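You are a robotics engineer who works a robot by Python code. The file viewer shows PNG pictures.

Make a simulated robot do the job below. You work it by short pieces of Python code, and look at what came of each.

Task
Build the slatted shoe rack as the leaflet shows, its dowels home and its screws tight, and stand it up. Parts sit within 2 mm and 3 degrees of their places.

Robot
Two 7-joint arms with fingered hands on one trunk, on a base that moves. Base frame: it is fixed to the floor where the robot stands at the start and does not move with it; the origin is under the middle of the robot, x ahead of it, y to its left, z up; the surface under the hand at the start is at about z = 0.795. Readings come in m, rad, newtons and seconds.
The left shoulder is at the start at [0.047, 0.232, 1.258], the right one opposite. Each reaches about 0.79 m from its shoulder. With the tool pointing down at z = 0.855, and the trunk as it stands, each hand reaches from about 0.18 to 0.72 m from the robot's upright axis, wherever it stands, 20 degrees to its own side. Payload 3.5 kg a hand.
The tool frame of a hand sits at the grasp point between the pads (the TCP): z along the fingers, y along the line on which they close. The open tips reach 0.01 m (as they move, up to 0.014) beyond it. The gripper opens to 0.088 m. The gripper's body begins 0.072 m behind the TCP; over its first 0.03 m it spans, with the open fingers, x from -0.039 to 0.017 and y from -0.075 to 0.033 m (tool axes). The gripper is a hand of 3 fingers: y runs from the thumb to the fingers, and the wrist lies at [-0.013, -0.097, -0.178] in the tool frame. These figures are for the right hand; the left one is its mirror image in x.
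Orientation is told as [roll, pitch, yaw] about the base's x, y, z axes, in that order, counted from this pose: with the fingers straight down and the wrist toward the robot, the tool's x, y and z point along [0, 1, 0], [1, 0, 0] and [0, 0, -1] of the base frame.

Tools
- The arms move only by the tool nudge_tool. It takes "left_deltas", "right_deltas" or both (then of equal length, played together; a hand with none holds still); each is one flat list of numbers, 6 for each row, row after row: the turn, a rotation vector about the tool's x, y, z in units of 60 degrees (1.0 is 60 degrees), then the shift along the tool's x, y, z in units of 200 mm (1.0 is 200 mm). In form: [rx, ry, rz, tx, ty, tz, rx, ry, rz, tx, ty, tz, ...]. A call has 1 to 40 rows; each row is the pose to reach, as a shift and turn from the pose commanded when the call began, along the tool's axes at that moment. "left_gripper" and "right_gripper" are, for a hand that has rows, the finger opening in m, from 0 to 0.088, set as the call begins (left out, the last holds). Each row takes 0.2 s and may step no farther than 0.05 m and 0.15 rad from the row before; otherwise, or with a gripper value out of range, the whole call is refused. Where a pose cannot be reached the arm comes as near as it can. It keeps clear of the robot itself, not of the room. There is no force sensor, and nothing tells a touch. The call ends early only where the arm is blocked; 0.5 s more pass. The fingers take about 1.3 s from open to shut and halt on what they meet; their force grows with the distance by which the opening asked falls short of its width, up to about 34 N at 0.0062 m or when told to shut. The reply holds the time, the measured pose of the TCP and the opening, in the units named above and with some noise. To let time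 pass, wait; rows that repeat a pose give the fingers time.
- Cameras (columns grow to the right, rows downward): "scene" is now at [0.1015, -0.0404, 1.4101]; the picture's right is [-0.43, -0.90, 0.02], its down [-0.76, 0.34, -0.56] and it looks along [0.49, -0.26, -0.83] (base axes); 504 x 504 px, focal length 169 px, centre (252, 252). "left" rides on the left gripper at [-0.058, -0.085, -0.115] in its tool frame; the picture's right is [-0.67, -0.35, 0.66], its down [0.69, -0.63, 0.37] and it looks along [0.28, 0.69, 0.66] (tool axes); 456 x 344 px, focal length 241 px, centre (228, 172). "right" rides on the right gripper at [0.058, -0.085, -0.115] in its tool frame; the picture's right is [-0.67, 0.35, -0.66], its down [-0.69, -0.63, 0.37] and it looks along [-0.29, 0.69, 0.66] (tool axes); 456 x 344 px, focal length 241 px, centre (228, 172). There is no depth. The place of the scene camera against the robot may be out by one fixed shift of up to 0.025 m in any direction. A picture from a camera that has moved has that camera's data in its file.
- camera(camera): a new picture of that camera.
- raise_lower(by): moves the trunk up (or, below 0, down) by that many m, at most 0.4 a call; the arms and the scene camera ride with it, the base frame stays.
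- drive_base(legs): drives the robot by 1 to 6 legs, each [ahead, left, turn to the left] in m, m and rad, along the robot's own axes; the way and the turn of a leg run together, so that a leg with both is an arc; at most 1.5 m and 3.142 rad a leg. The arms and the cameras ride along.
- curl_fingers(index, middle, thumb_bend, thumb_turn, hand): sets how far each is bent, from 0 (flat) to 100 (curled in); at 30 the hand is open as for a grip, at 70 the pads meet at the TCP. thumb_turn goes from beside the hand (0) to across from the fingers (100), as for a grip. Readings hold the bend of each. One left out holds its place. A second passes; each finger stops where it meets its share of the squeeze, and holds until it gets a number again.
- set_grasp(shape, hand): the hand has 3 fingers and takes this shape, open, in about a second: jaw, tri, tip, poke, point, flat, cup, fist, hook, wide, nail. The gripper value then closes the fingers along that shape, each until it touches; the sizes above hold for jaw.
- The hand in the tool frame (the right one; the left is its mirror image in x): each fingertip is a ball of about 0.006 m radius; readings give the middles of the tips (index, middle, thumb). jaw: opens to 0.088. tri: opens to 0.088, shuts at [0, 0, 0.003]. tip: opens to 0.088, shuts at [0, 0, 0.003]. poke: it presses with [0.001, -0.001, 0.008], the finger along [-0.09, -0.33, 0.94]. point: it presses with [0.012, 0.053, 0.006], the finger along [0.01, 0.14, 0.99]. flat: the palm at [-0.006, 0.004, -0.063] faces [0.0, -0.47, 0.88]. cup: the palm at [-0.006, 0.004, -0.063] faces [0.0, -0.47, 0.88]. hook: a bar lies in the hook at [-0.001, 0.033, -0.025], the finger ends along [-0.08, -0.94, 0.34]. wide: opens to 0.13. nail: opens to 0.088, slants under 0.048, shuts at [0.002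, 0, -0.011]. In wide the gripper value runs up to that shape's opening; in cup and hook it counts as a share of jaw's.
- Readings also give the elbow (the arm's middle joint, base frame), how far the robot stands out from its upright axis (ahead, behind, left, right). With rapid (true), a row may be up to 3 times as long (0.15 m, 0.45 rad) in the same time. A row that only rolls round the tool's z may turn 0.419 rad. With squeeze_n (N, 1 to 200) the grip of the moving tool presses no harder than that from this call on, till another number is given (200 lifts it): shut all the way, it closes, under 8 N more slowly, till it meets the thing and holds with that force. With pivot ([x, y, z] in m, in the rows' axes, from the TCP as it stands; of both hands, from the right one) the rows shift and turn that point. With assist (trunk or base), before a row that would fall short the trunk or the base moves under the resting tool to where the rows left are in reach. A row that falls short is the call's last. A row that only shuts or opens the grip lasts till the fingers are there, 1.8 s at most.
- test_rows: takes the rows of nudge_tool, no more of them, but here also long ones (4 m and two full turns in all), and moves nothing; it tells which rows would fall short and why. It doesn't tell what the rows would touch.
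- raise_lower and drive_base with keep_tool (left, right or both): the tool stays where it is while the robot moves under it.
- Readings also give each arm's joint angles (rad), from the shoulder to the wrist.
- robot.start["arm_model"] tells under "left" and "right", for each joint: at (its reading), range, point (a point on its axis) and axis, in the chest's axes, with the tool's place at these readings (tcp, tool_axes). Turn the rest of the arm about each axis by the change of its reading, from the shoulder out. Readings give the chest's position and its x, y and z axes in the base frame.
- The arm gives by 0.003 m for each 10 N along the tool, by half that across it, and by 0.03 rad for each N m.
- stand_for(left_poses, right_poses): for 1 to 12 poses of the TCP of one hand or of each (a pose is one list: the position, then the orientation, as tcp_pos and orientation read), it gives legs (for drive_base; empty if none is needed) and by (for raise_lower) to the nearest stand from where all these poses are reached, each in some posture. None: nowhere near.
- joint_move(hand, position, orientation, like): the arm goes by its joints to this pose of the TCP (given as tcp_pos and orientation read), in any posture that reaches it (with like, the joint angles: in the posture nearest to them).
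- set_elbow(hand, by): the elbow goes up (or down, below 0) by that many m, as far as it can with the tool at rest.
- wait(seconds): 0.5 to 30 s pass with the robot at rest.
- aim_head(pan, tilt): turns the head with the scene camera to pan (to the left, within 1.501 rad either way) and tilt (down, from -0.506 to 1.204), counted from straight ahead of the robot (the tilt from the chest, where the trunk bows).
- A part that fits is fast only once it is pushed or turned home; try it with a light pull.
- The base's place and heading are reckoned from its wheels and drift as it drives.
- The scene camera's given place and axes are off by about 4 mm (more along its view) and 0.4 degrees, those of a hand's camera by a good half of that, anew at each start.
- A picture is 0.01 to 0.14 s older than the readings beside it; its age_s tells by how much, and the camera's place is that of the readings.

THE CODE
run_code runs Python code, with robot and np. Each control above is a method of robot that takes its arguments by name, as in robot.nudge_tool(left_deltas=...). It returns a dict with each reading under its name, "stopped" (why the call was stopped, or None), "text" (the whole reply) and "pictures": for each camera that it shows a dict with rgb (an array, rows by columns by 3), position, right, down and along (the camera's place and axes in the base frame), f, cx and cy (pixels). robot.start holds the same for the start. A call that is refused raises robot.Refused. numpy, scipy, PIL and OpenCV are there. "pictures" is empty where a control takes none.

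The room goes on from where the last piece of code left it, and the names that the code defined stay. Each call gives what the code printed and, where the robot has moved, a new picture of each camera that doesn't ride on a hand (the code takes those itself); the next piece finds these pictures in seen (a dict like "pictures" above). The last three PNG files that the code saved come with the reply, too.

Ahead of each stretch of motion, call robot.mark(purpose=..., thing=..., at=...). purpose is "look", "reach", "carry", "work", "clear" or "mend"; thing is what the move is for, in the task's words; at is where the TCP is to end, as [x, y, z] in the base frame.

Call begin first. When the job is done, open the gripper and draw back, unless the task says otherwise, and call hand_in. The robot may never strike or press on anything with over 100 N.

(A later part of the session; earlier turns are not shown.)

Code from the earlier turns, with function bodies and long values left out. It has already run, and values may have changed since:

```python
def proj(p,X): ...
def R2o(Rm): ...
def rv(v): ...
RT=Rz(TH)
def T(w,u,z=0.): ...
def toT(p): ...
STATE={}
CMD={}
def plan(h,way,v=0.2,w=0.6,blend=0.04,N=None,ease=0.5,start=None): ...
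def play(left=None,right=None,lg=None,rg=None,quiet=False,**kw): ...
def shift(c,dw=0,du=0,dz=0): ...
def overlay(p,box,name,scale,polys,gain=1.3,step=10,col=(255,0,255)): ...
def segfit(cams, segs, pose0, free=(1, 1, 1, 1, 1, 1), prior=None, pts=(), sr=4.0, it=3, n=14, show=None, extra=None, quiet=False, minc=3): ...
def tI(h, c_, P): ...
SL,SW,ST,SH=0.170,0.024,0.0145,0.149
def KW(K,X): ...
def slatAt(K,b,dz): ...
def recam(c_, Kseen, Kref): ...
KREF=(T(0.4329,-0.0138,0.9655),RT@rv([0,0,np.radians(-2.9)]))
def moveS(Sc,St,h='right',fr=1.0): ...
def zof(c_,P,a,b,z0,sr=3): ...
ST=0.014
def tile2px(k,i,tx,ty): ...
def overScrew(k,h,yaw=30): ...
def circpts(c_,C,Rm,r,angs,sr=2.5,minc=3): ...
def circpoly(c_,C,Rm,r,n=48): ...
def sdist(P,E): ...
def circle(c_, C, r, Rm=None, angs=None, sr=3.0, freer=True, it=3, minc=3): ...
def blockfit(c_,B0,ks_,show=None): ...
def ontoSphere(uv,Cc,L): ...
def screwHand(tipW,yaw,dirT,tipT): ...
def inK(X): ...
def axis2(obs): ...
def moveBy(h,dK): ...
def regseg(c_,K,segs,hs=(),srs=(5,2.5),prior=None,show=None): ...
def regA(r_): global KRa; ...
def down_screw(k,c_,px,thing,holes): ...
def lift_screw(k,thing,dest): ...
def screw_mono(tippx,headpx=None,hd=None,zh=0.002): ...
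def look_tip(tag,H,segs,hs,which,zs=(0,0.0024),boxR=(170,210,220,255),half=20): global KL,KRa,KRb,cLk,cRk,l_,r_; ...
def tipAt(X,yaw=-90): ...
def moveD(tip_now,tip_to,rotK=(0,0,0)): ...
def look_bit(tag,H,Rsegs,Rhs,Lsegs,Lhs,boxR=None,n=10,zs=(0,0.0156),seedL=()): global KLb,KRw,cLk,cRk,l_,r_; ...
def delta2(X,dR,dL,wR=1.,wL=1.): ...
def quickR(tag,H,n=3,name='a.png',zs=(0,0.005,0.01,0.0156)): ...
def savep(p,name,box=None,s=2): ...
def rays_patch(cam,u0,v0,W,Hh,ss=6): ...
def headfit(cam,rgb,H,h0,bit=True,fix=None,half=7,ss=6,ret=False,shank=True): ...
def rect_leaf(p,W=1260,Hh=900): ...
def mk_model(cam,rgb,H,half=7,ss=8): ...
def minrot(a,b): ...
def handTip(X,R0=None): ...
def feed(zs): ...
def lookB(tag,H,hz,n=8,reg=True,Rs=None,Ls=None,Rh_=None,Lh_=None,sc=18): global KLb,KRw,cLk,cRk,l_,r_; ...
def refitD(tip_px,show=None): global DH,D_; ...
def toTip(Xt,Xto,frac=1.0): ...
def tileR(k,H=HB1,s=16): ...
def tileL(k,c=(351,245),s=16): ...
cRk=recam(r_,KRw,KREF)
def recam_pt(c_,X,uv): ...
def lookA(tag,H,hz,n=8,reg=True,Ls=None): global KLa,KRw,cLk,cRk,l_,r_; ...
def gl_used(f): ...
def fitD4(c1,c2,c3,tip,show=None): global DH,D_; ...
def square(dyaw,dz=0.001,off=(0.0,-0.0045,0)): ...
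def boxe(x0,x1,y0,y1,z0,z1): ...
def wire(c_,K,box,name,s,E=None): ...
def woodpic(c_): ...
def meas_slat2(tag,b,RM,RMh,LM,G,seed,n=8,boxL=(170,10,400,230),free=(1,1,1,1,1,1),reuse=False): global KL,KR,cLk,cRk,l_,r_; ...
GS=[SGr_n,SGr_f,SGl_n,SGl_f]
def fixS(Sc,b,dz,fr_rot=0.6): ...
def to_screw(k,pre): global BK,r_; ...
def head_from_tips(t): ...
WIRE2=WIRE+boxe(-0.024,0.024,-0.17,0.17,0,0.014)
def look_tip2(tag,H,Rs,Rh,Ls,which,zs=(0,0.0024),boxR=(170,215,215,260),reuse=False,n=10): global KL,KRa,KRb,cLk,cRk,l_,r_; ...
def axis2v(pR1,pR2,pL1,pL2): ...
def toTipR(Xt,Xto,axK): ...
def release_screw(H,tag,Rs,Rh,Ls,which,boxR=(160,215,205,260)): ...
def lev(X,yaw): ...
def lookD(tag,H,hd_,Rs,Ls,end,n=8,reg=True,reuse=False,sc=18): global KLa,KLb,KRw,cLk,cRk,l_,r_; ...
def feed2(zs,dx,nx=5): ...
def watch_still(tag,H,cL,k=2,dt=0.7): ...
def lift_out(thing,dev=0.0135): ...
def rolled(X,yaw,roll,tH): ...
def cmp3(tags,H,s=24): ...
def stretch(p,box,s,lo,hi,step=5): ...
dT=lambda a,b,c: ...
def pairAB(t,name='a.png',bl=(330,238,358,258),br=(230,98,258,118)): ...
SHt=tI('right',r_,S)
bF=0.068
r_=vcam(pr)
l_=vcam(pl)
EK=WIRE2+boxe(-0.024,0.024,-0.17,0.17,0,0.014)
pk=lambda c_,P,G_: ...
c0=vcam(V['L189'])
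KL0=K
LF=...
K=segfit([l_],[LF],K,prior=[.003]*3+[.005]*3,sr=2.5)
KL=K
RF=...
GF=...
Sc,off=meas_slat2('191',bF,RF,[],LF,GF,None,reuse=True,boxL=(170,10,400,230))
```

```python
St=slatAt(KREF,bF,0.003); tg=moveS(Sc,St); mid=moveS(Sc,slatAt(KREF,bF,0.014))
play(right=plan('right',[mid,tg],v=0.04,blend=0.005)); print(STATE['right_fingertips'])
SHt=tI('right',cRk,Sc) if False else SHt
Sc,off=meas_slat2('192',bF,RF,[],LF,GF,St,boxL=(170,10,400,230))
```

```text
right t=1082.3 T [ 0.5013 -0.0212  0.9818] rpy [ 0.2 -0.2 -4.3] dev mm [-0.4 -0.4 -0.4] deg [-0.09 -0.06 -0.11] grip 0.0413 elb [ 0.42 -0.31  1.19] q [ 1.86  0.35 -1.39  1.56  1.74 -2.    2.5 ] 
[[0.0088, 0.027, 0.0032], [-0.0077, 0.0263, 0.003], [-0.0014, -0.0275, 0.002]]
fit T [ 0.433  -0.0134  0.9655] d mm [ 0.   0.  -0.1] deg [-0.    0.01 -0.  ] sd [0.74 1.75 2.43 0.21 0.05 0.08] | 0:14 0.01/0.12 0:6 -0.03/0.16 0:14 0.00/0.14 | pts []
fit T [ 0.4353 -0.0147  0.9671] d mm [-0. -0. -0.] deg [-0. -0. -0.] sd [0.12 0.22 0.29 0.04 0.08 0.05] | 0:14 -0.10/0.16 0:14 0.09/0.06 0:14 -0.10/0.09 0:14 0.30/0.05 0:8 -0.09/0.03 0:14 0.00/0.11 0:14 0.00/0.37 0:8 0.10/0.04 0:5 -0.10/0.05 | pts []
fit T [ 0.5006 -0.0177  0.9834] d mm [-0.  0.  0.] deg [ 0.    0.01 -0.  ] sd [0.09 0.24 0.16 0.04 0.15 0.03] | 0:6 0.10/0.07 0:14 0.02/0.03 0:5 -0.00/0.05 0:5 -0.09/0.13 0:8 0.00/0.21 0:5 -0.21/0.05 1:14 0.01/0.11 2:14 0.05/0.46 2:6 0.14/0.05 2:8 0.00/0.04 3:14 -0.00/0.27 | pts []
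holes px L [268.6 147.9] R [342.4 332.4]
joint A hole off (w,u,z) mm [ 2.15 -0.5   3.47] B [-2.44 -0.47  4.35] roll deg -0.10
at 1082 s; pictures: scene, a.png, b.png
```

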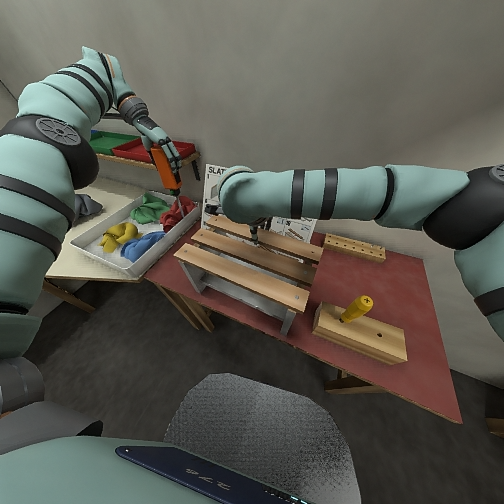

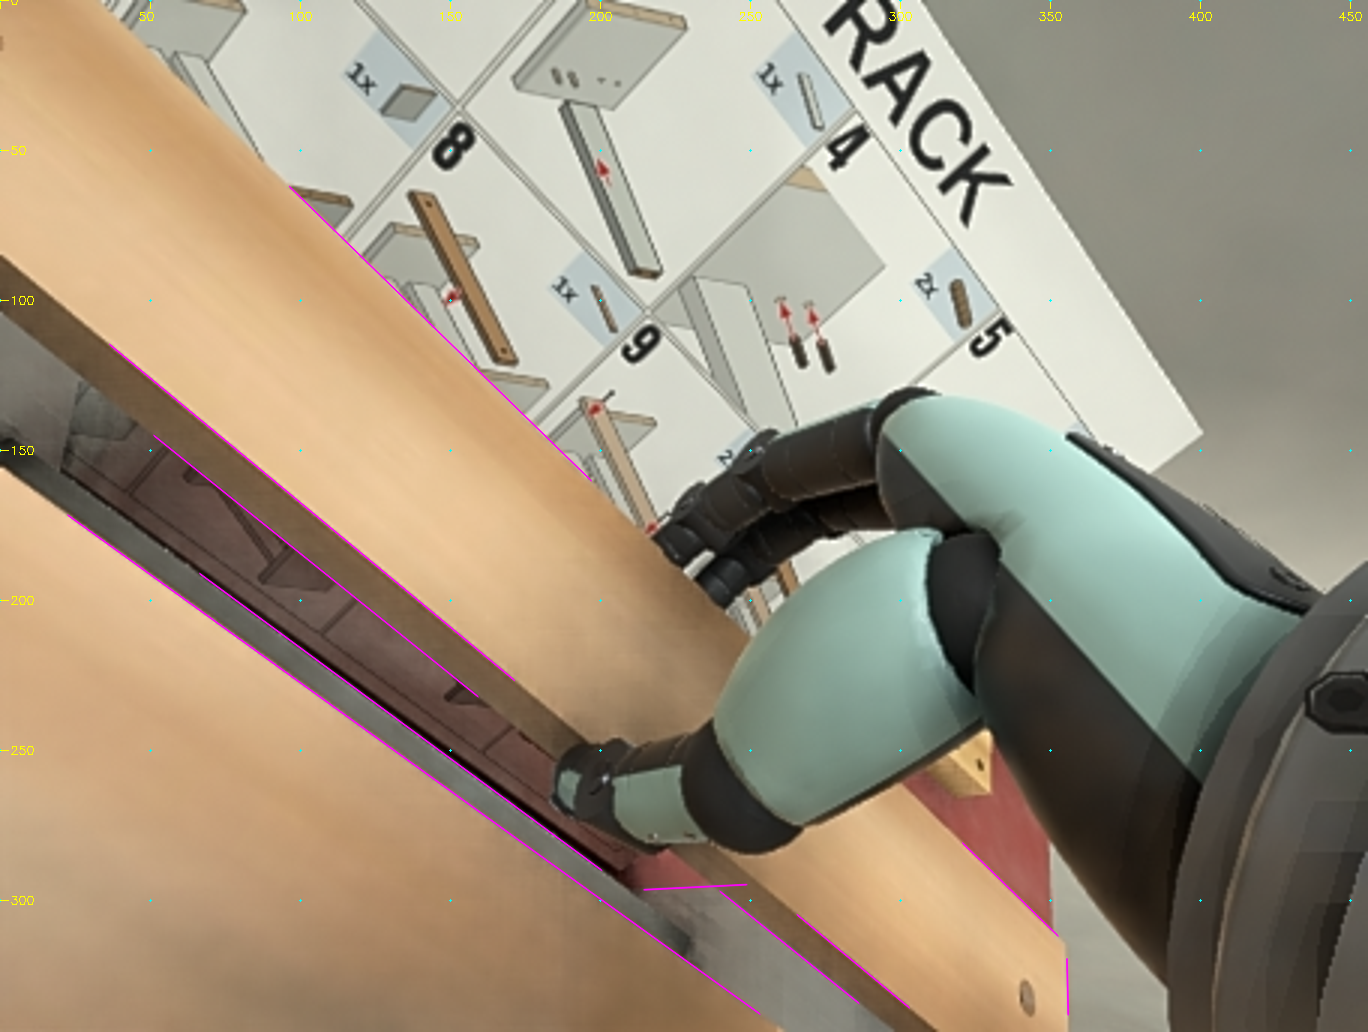

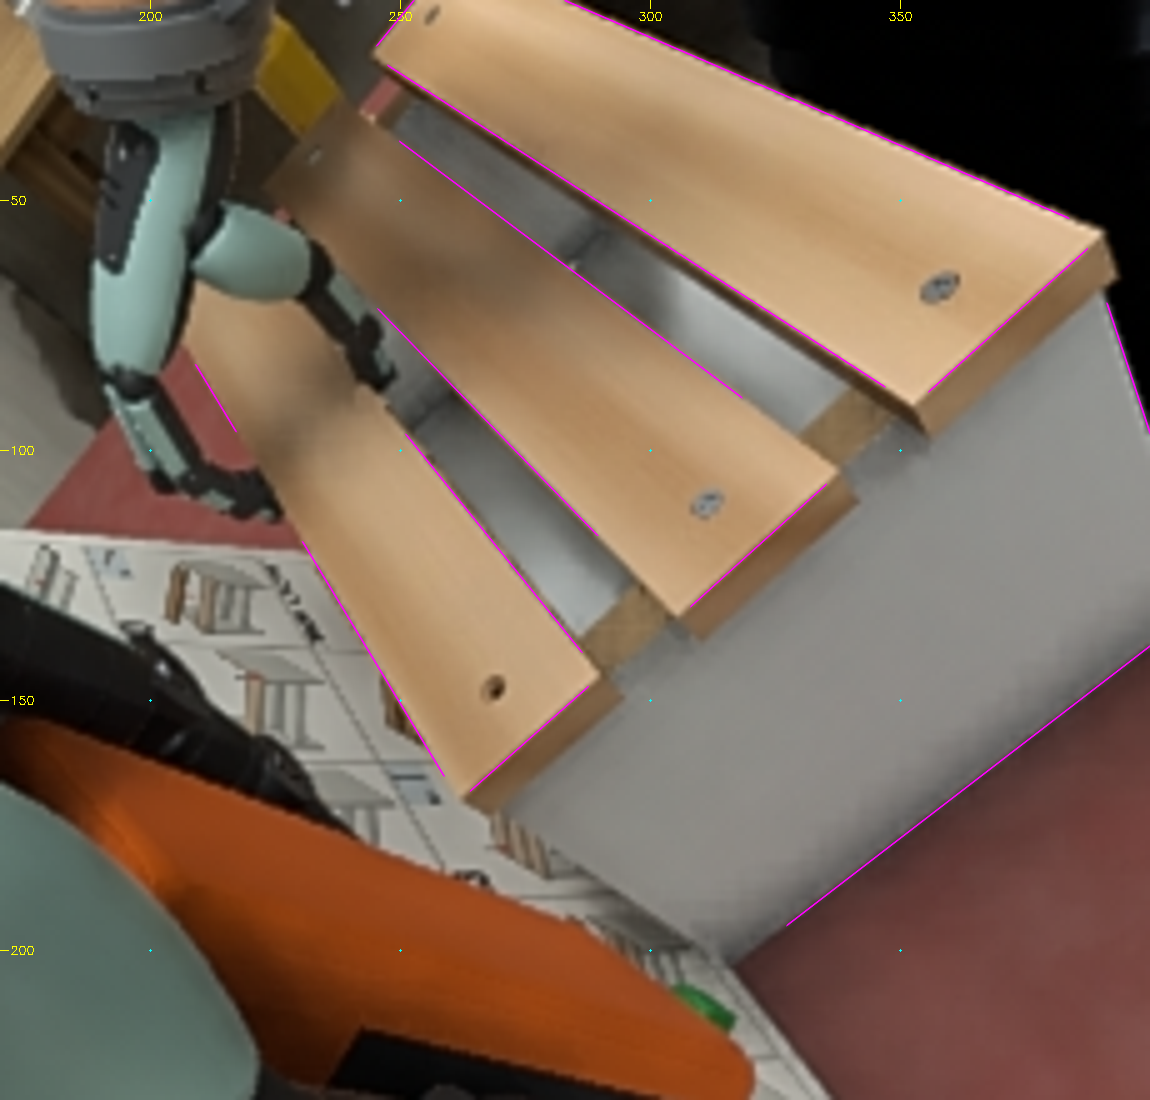

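```python
tg=fixS(Sc,bF,0.0018,0.65)
play(right=plan('right',[tg],N=4)); print(STATE['right_fingertips'])
RF=[RF[0],([0.095,-0.14,-0.115],[0.095,-0.14,-0.16],6),RF[2]]
Sc,off=meas_slat2('193',bF,RF,[],LF,GF,slatAt(KREF,bF,0.002),boxL=(170,10,400,230))
```

```text
right t=1083.2 T [ 0.5015 -0.0201  0.9784] rpy [ 0.1 -0.2 -3.9] dev mm [-0.5  0.3 -1.7] deg [-0.31 -0.06 -0.28] grip 0.0413 elb [ 0.42 -0.31  1.19] q [ 1.85  0.35 -1.39  1.56  1.73 -1.99  2.49] 
[[0.0088, 0.027, 0.0032], [-0.0077, 0.0263, 0.003], [0.0007, -0.0281, 0.0027]]
fit T [ 0.4328 -0.0125  0.9649] d mm [ 0.   0.1 -0.1] deg [-0.01 -0.   -0.02] sd [0.76 1.78 2.42 0.21 0.05 0.08] | 0:14 -0.01/0.10 0:6 0.04/0.33 0:14 -0.01/0.14 | pts []
fit T [ 0.4352 -0.0147  0.967 ] d mm [0. 0. 0.] deg [-0.01  0.   -0.  ] sd [0.12 0.21 0.29 0.04 0.08 0.05] | 0:14 -0.09/0.14 0:14 0.10/0.06 0:13 -0.10/0.08 0:14 0.30/0.05 0:8 -0.09/0.03 0:14 -0.05/0.13 0:14 -0.00/0.38 0:8 0.11/0.05 0:5 -0.10/0.06 | pts []
fit T [ 0.501  -0.0162  0.9808] d mm [ 0. -0. -0.] deg [ 0.   -0.02  0.  ] sd [0.09 0.24 0.17 0.04 0.15 0.03] | 0:6 0.20/0.11 0:14 -0.00/0.05 0:5 -0.02/0.04 0:4 -0.08/0.07 0:8 -0.10/0.11 0:5 -0.21/0.04 1:14 0.05/0.10 2:14 0.10/0.13 2:6 -0.00/0.07 2:8 -0.05/0.07 3:14 0.05/0.25 | pts []
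holes px L [268.7 151. ] R [342.1 337.2]
joint A hole off (w,u,z) mm [5.   0.84 0.36] B [-4.83  1.01  2.17] roll deg 0.09
at 1083 s; pictures: scene, a.png, b.png
```

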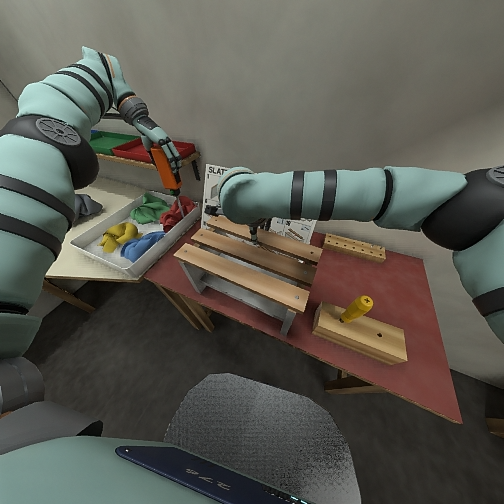

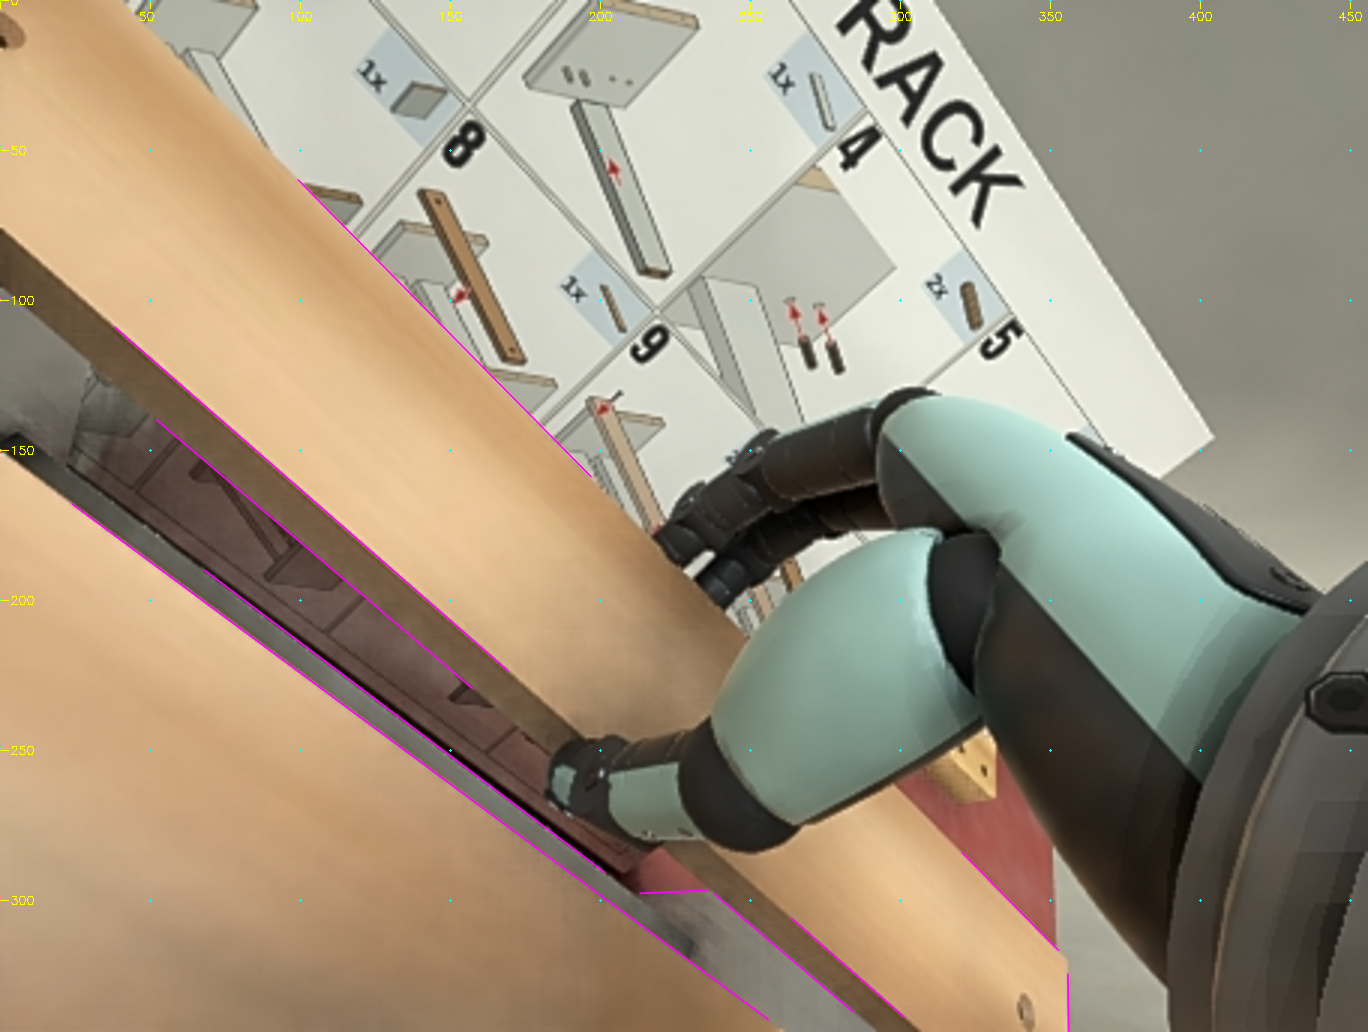

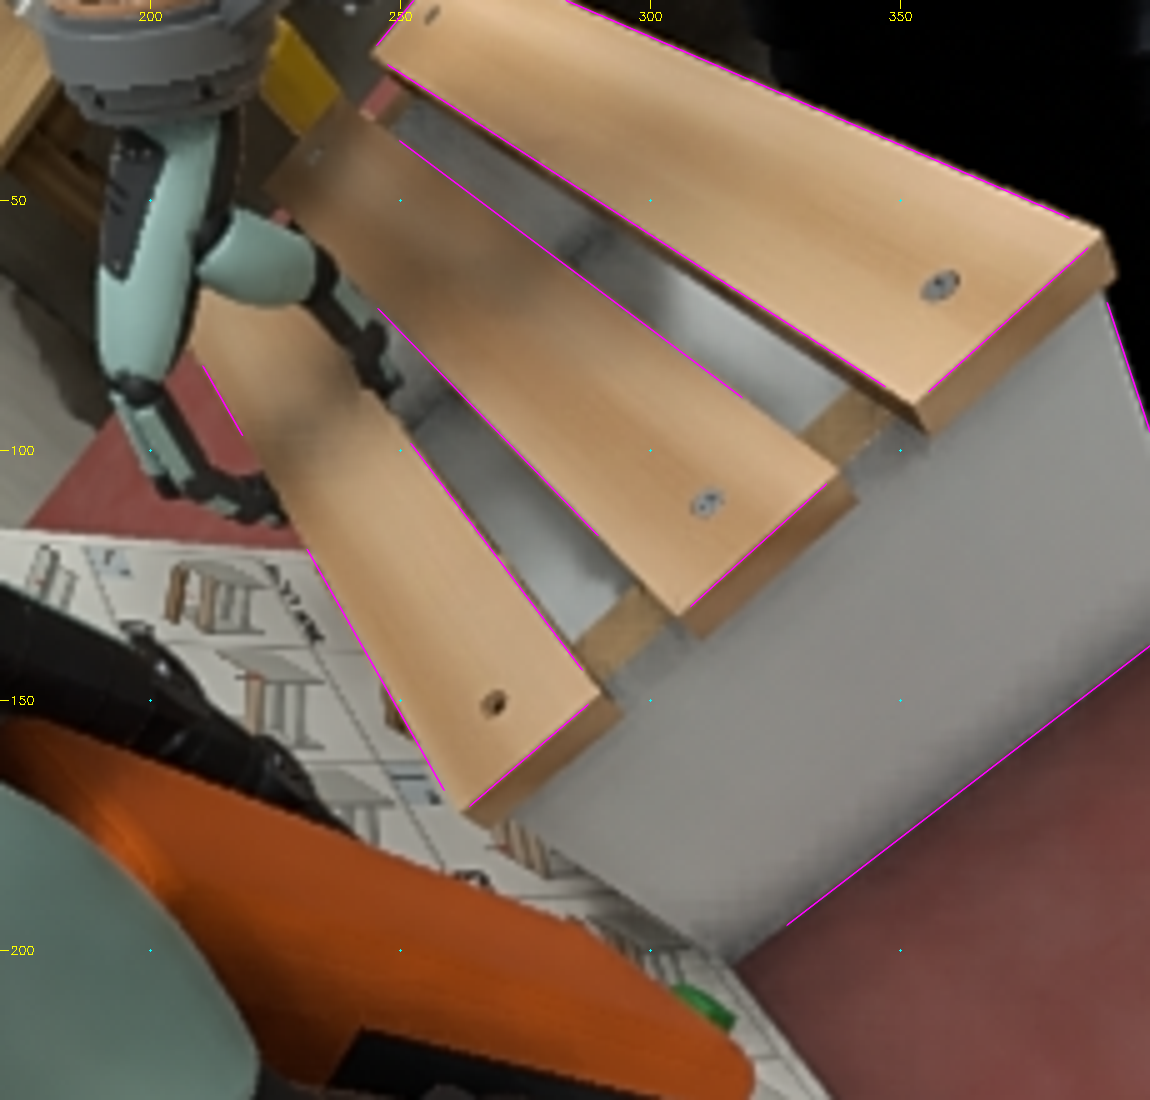

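```python
St=slatAt(KREF,bF,0.0028); tg=moveS(Sc,St); c0_=CMD['right']
play(right=[shift(c0_,dz=0.0015)]+plan('right',[tg],N=4,start=shift(c0_,dz=0.0015))); print(STATE['right_fingertips'])
Sc,off=meas_slat2('194',bF,RF,[],LF,GF,St,boxL=(170,10,400,230),n=4)
```

```text
right t=1084.3 T [ 0.5009 -0.0211  0.9802] rpy [ 0.7 -0.2 -1.9] dev mm [-1.1  0.2 -1.4] deg [-0.02  0.   -0.16] grip 0.0413 elb [ 0.42 -0.32  1.19] q [ 1.84  0.36 -1.38  1.58  1.7  -1.97  2.46] 
[[0.0068, 0.0272, 0.0033], [-0.0077, 0.0263, 0.003], [-0.0004, -0.0285, 0.0023]]
fit T [ 0.4326 -0.0127  0.9649] d mm [ 0.  0. -0.] deg [-0.02  0.01  0.  ] sd [0.8  1.75 2.44 0.21 0.04 0.09] | 0:13 -0.00/0.09 0:6 -0.01/0.41 0:14 -0.01/0.13 | pts []
fit T [ 0.4352 -0.0147  0.967 ] d mm [0. 0. 0.] deg [-0.   -0.   -0.01] sd [0.12 0.21 0.29 0.04 0.08 0.05] | 0:14 -0.12/0.14 0:14 0.09/0.07 0:14 -0.11/0.09 0:14 0.28/0.04 0:8 -0.09/0.04 0:14 -0.02/0.09 0:14 -0.02/0.36 0:8 0.05/0.05 0:5 -0.11/0.00 | pts []
fit T [ 0.5007 -0.0172  0.9821] d mm [-0.  0.  0.] deg [ 0.01 -0.01  0.01] sd [0.1  0.24 0.16 0.04 0.16 0.03] | 0:6 0.21/0.11 0:14 0.04/0.06 0:5 -0.09/0.05 0:4 -0.07/0.19 0:8 0.04/0.17 0:5 -0.19/0.05 1:14 -0.00/0.15 2:14 0.09/0.36 2:6 0.15/0.05 2:8 -0.02/0.06 3:14 -0.11/0.39 | pts []
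holes px L [271.8 147.7] R [345.2 336.2]
joint A hole off (w,u,z) mm [-0.71 -0.23  0.22] B [ 0.53 -0.18  5.06] roll deg -0.28
at 1084 s; pictures: scene, a.png, b.png
```

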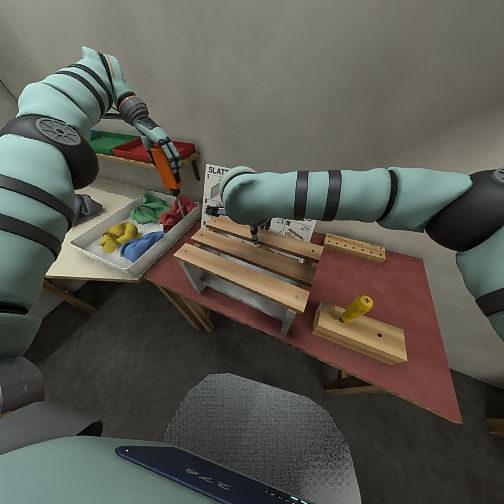

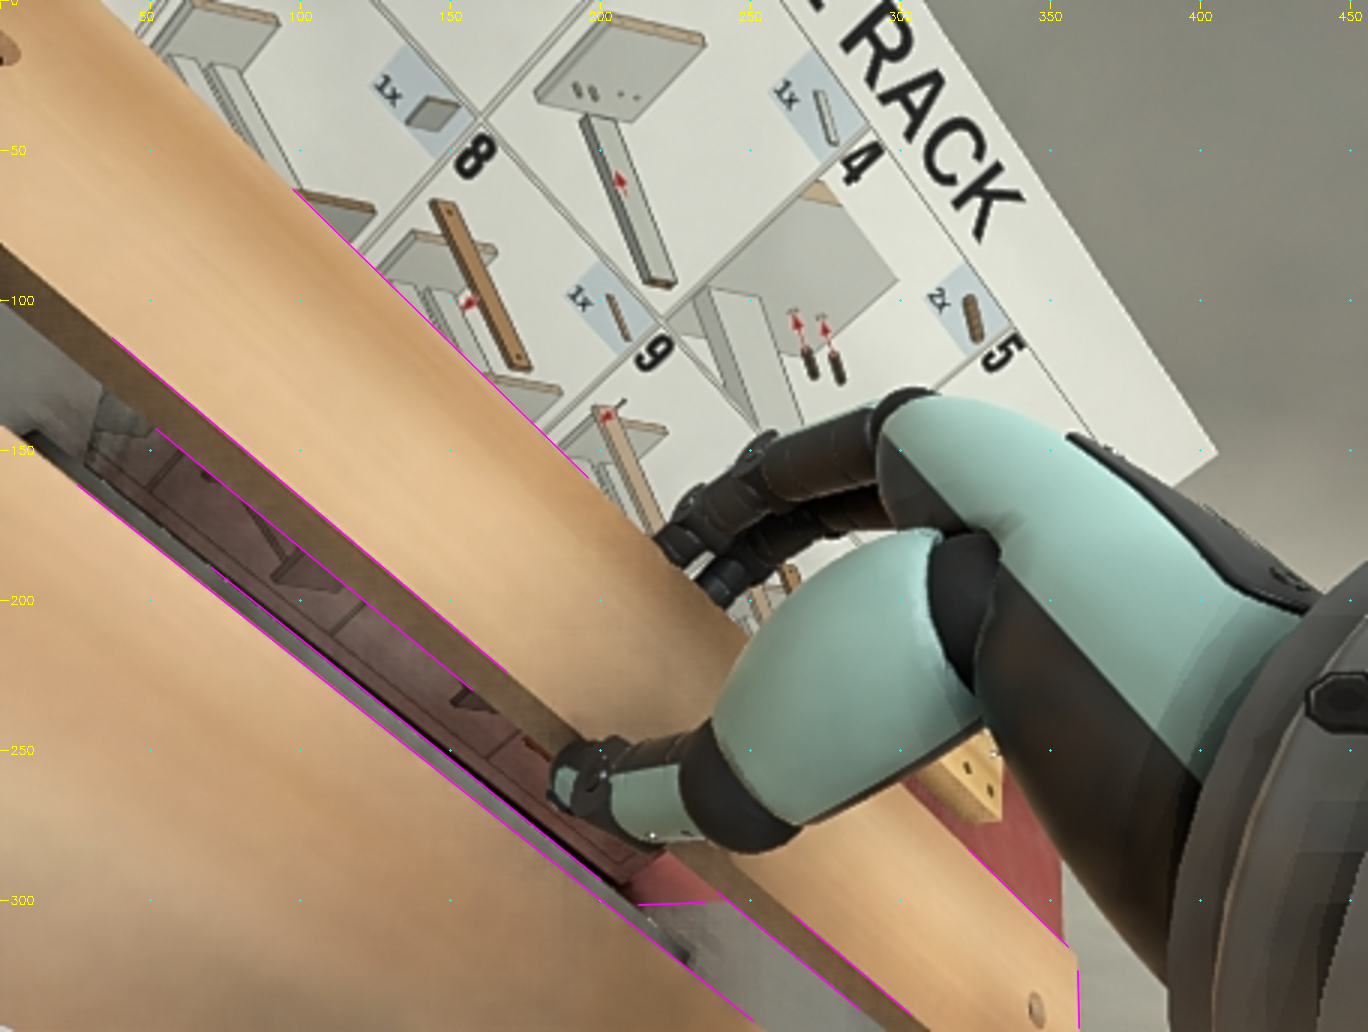

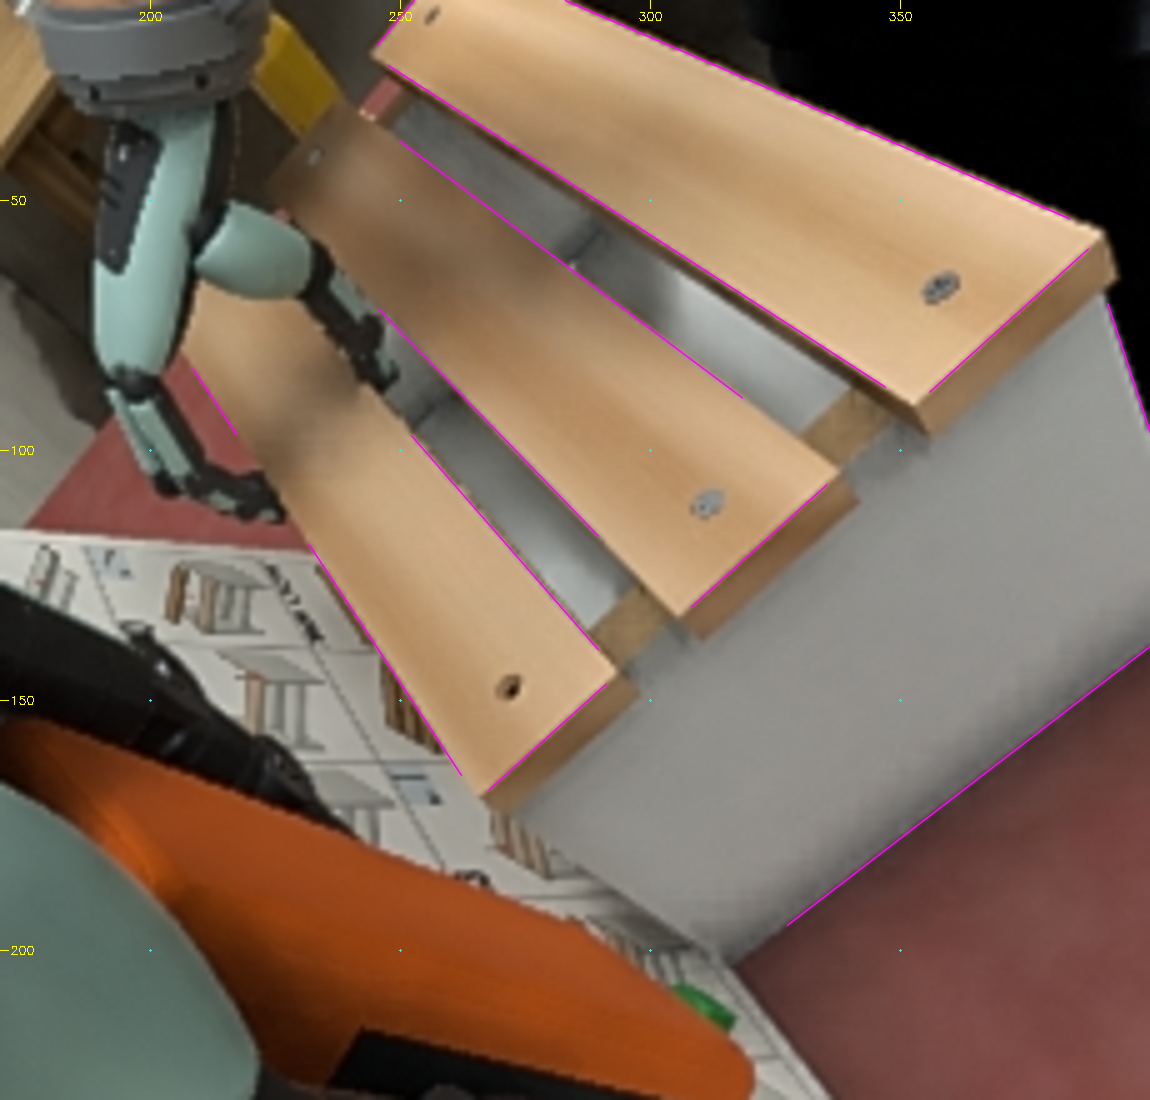

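```python
c0_=CMD['right']
play(right=[shift(c0_,dz=-0.001),shift(c0_,dz=-0.002),shift(c0_,dz=-0.0028)]); print(STATE['right_fingertips'])
Sc,off=meas_slat2('195',bF,RF,[],LF,GF,slatAt(KREF,bF,0.0),boxL=(170,10,400,230),n=4)
Sc2,off2=meas_slat2('195',bF,RF,[],LF,GF,slatAt(KREF,bF,0.0),boxL=(170,10,400,230),reuse=True,free=(1,1,0,0,0,1))
```

```text
right t=1085.4 T [ 0.5023 -0.0219  0.9782] rpy [ 0.7 -0.2 -1.9] dev mm [ 0.3 -0.6 -0.6] deg [-0.02  0.   -0.16] grip 0.041 elb [ 0.42 -0.32  1.19] q [ 1.83  0.36 -1.38  1.58  1.7  -1.97  2.46] 
[[0.0068, 0.0272, 0.0033], [-0.0067, 0.0268, 0.0031], [-0.0011, -0.0291, 0.0022]]
fit T [ 0.4333 -0.0124  0.9652] d mm [ 0.   0.2 -0. ] deg [-0.05  0.   -0.01] sd [0.8  1.78 2.44 0.21 0.04 0.09] | 0:13 -0.01/0.09 0:6 -0.06/0.24 0:14 0.00/0.12 | pts []
fit T [ 0.4351 -0.0148  0.967 ] d mm [0. 0. 0.] deg [-0.01 -0.01  0.01] sd [0.11 0.21 0.29 0.04 0.08 0.05] | 0:14 -0.10/0.16 0:14 0.10/0.05 0:14 -0.11/0.09 0:14 0.30/0.05 0:8 -0.08/0.03 0:14 -0.00/0.11 0:14 0.00/0.07 0:8 0.02/0.05 0:5 -0.12/0.04 | pts []
fit T [ 0.501  -0.0175  0.9805] d mm [-0.  0.  0.] deg [-0.    0.02 -0.01] sd [0.1  0.24 0.16 0.04 0.15 0.03] | 0:6 0.39/0.07 0:14 0.01/0.04 0:5 -0.01/0.04 0:5 -0.17/0.14 0:8 -0.00/0.40 0:5 -0.22/0.08 1:14 -0.10/0.15 2:14 0.10/0.20 2:6 -0.11/0.04 2:8 -0.10/0.05 3:14 -0.10/0.61 | pts []
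holes px L [272.9 145.8] R [343.1 332.1]
joint A hole off (w,u,z) mm [-3.62 -0.28  0.93] B [ 4.08 -0.18  1.05] roll deg -0.05
fit T [ 0.4333 -0.012   0.9651] d mm [ 0.   0.2 -0. ] deg [-0.05  0.   -0.01] sd [0.8  1.78 2.44 0.21 0.04 0.09] | 0:13 -0.01/0.10 0:6 -0.03/0.23 0:14 -0.00/0.12 | pts []
fit T [ 0.4351 -0.0148  0.967 ] d mm [0. 0. 0.] deg [-0.01 -0.01  0.01] sd [0.11 0.21 0.28 0.04 0.08 0.05] | 0:14 -0.10/0.16 0:14 0.10/0.05 0:14 -0.10/0.08 0:14 0.30/0.05 0:8 -0.09/0.04 0:14 -0.00/0.11 0:14 0.00/0.07 0:8 0.06/0.05 0:5 -0.12/0.04 | pts []
fit T [ 0.5015 -0.0185  0.9795] d mm [ 0. -0.  0.] deg [0.   0.   0.01] sd [0.03 0.23 0.03] | 0:6 0.11/0.08 0:14 -0.00/0.04 0:5 0.10/0.08 0:5 -0.71/0.15 0:8 0.10/0.46 0:5 -0.09/0.06 1:14 -0.65/0.15 2:14 0.40/0.18 2:6 0.05/0.07 2:8 -0.20/0.07 3:14 0.10/0.64 | pts []
holes px L [272.7 146. ] R [342.5 331.7]
joint A hole off (w,u,z) mm [-3.12 -1.29  0.  ] B [ 4.67 -1.19  0.  ] roll deg 0.00
at 1085 s; pictures: scene, a.png, b.png
```

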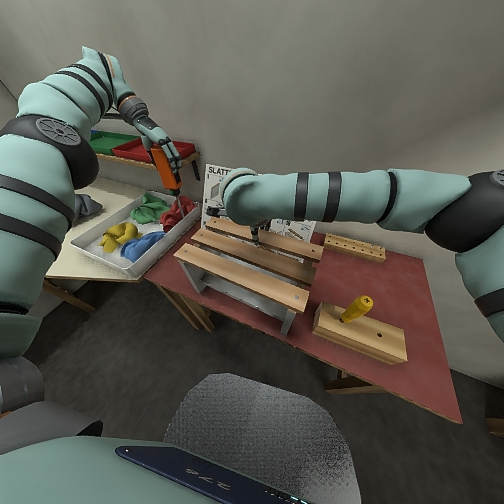

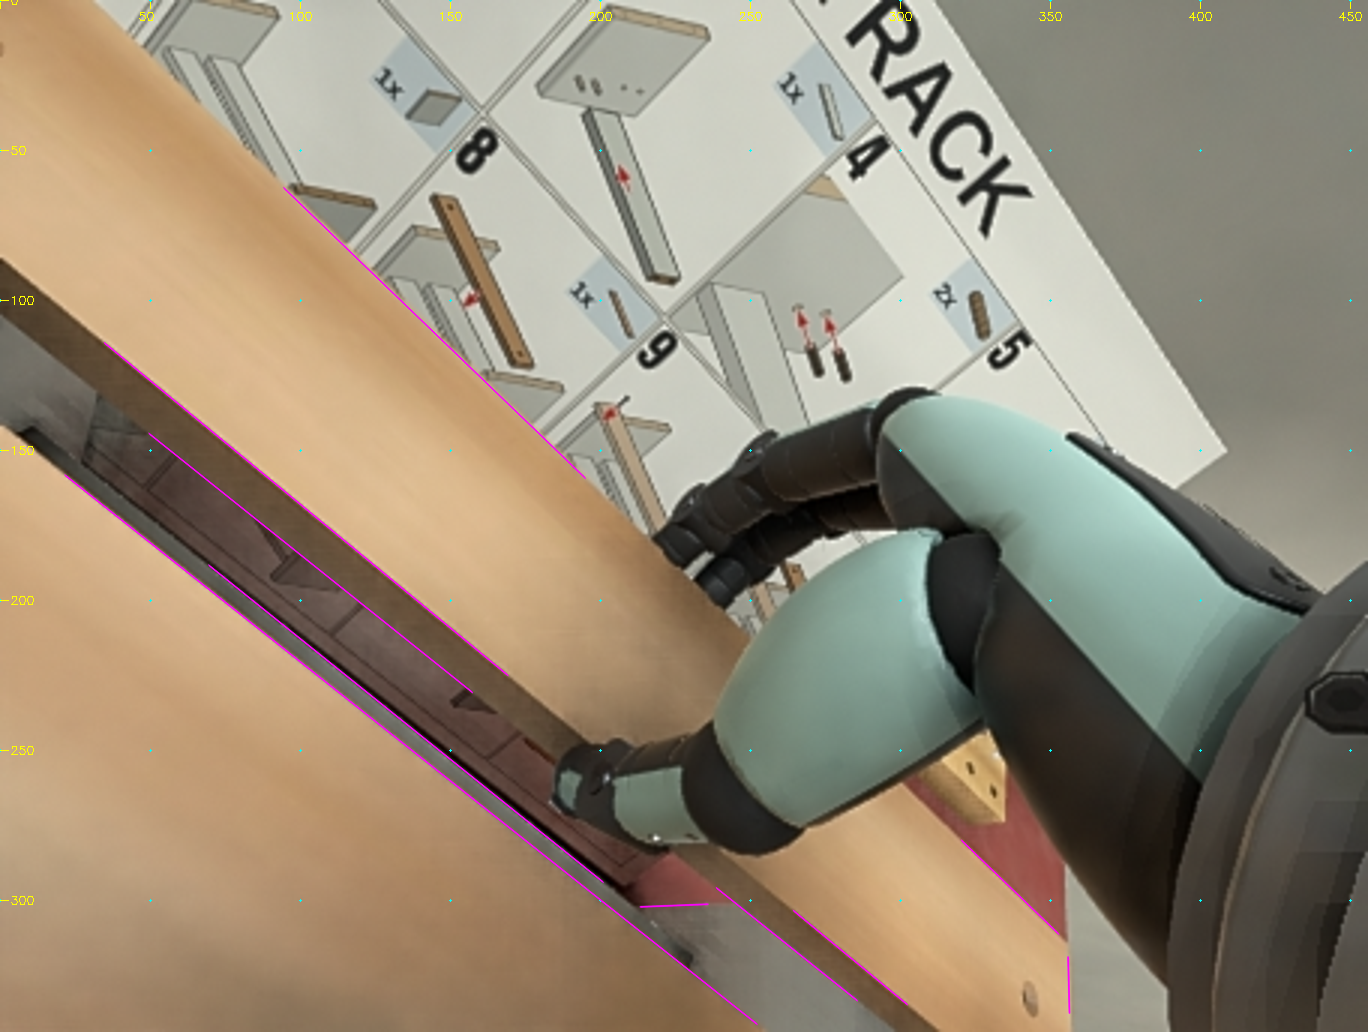

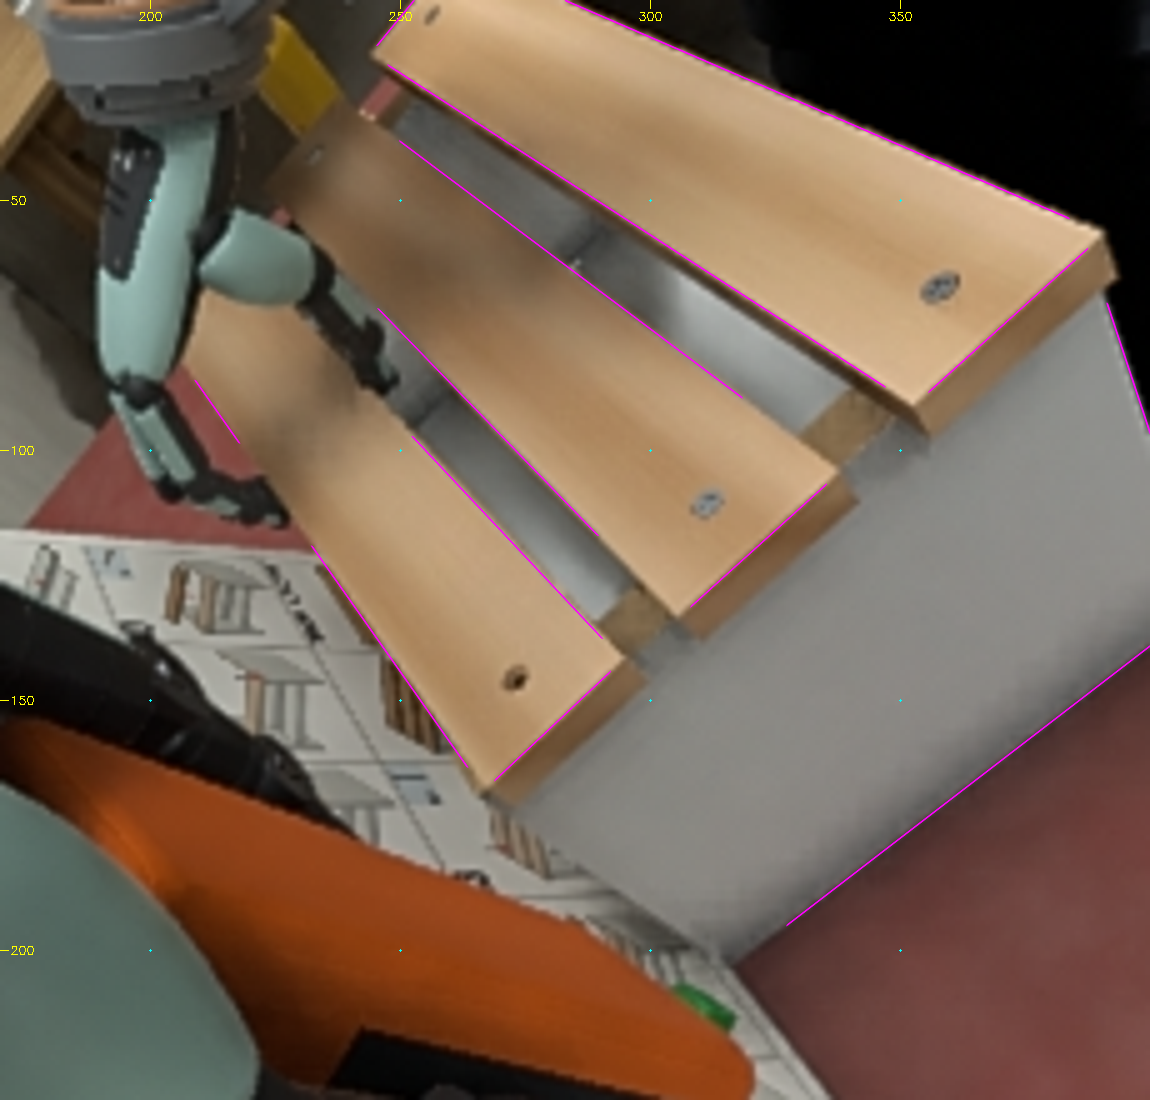

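```python
def yawfix(off,fr=1.0,dz=0.0,frt=1.0):
    A_,B_=off[0],off[1]; th=(A_[0]-B_[0])/(2*SH)   # + turns CCW
    p_,R_=CMD['right']; cen=KW(KREF,[bF,0,ST]); M=rv([0,0,th*fr]); m=(A_+B_)/2
    return (cen+M@(p_-cen)-frt*(KREF[1]@np.array([m[0],m[1],0]))+[0,0,dz],M@R_)
tg=yawfix((off+off2)/2,1.0); print(np.degrees(R2o(RT.T@tg[1])),toT(tg[0]-CMD['right'][0]+T(0,0,0)))
play(right=plan('right',[tg],N=4)); print(STATE['right_fingertips'])
Sc,off=meas_slat2('196',bF,RF,[],LF,GF,slatAt(KREF,bF,0.0005),boxL=(170,10,400,230),n=4)
```

```text
[ 0.7099 -0.172  -3.2333] [-0.0006  0.0007  0.    ]
right t=1086.7 T [ 0.5008 -0.0216  0.9776] rpy [ 0.6 -0.5 -3.3] dev mm [-0.5 -1.  -1.2] deg [-0.1  -0.28 -0.05] grip 0.041 elb [ 0.42 -0.32  1.19] q [ 1.84  0.36 -1.39  1.58  1.71 -1.98  2.49] 
[[0.0068, 0.0272, 0.0033], [-0.0067, 0.0268, 0.0031], [-0.0008, -0.0283, 0.0032]]
fit T [ 0.4323 -0.0122  0.9651] d mm [ 0.   0.2 -0. ] deg [-0.03 -0.01 -0.02] sd [0.79 1.78 2.43 0.21 0.04 0.08] | 0:14 -0.00/0.09 0:6 -0.00/0.43 0:14 0.01/0.14 | pts []
fit T [ 0.435  -0.0147  0.9669] d mm [-0. -0. -0.] deg [-0.   -0.01  0.  ] sd [0.11 0.21 0.29 0.04 0.08 0.05] | 0:14 -0.10/0.14 0:14 0.10/0.06 0:14 -0.12/0.10 0:14 0.29/0.06 0:8 -0.09/0.03 0:14 -0.05/0.13 0:14 0.00/0.35 0:8 0.10/0.05 0:5 -0.09/0.04 | pts []
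fit T [ 0.5004 -0.0178  0.9796] d mm [ 0. -0. -0.] deg [-0.  0. -0.] sd [0.1  0.24 0.16 0.04 0.16 0.03] | 0:6 0.34/0.07 0:14 0.00/0.06 0:5 -0.10/0.04 0:5 -0.00/0.18 0:7 0.19/0.37 0:5 -0.21/0.04 1:14 -0.11/0.15 2:14 -0.00/0.18 2:6 -0.00/0.04 2:8 -0.01/0.05 3:14 -0.05/0.52 | pts []
holes px L [272.5 146.3] R [342.8 329.3]
joint A hole off (w,u,z) mm [-2.64 -0.59  0.48] B [ 2.2  -0.54 -0.31] roll deg -0.62
at 1087 s; pictures: scene, a.png, b.png
```

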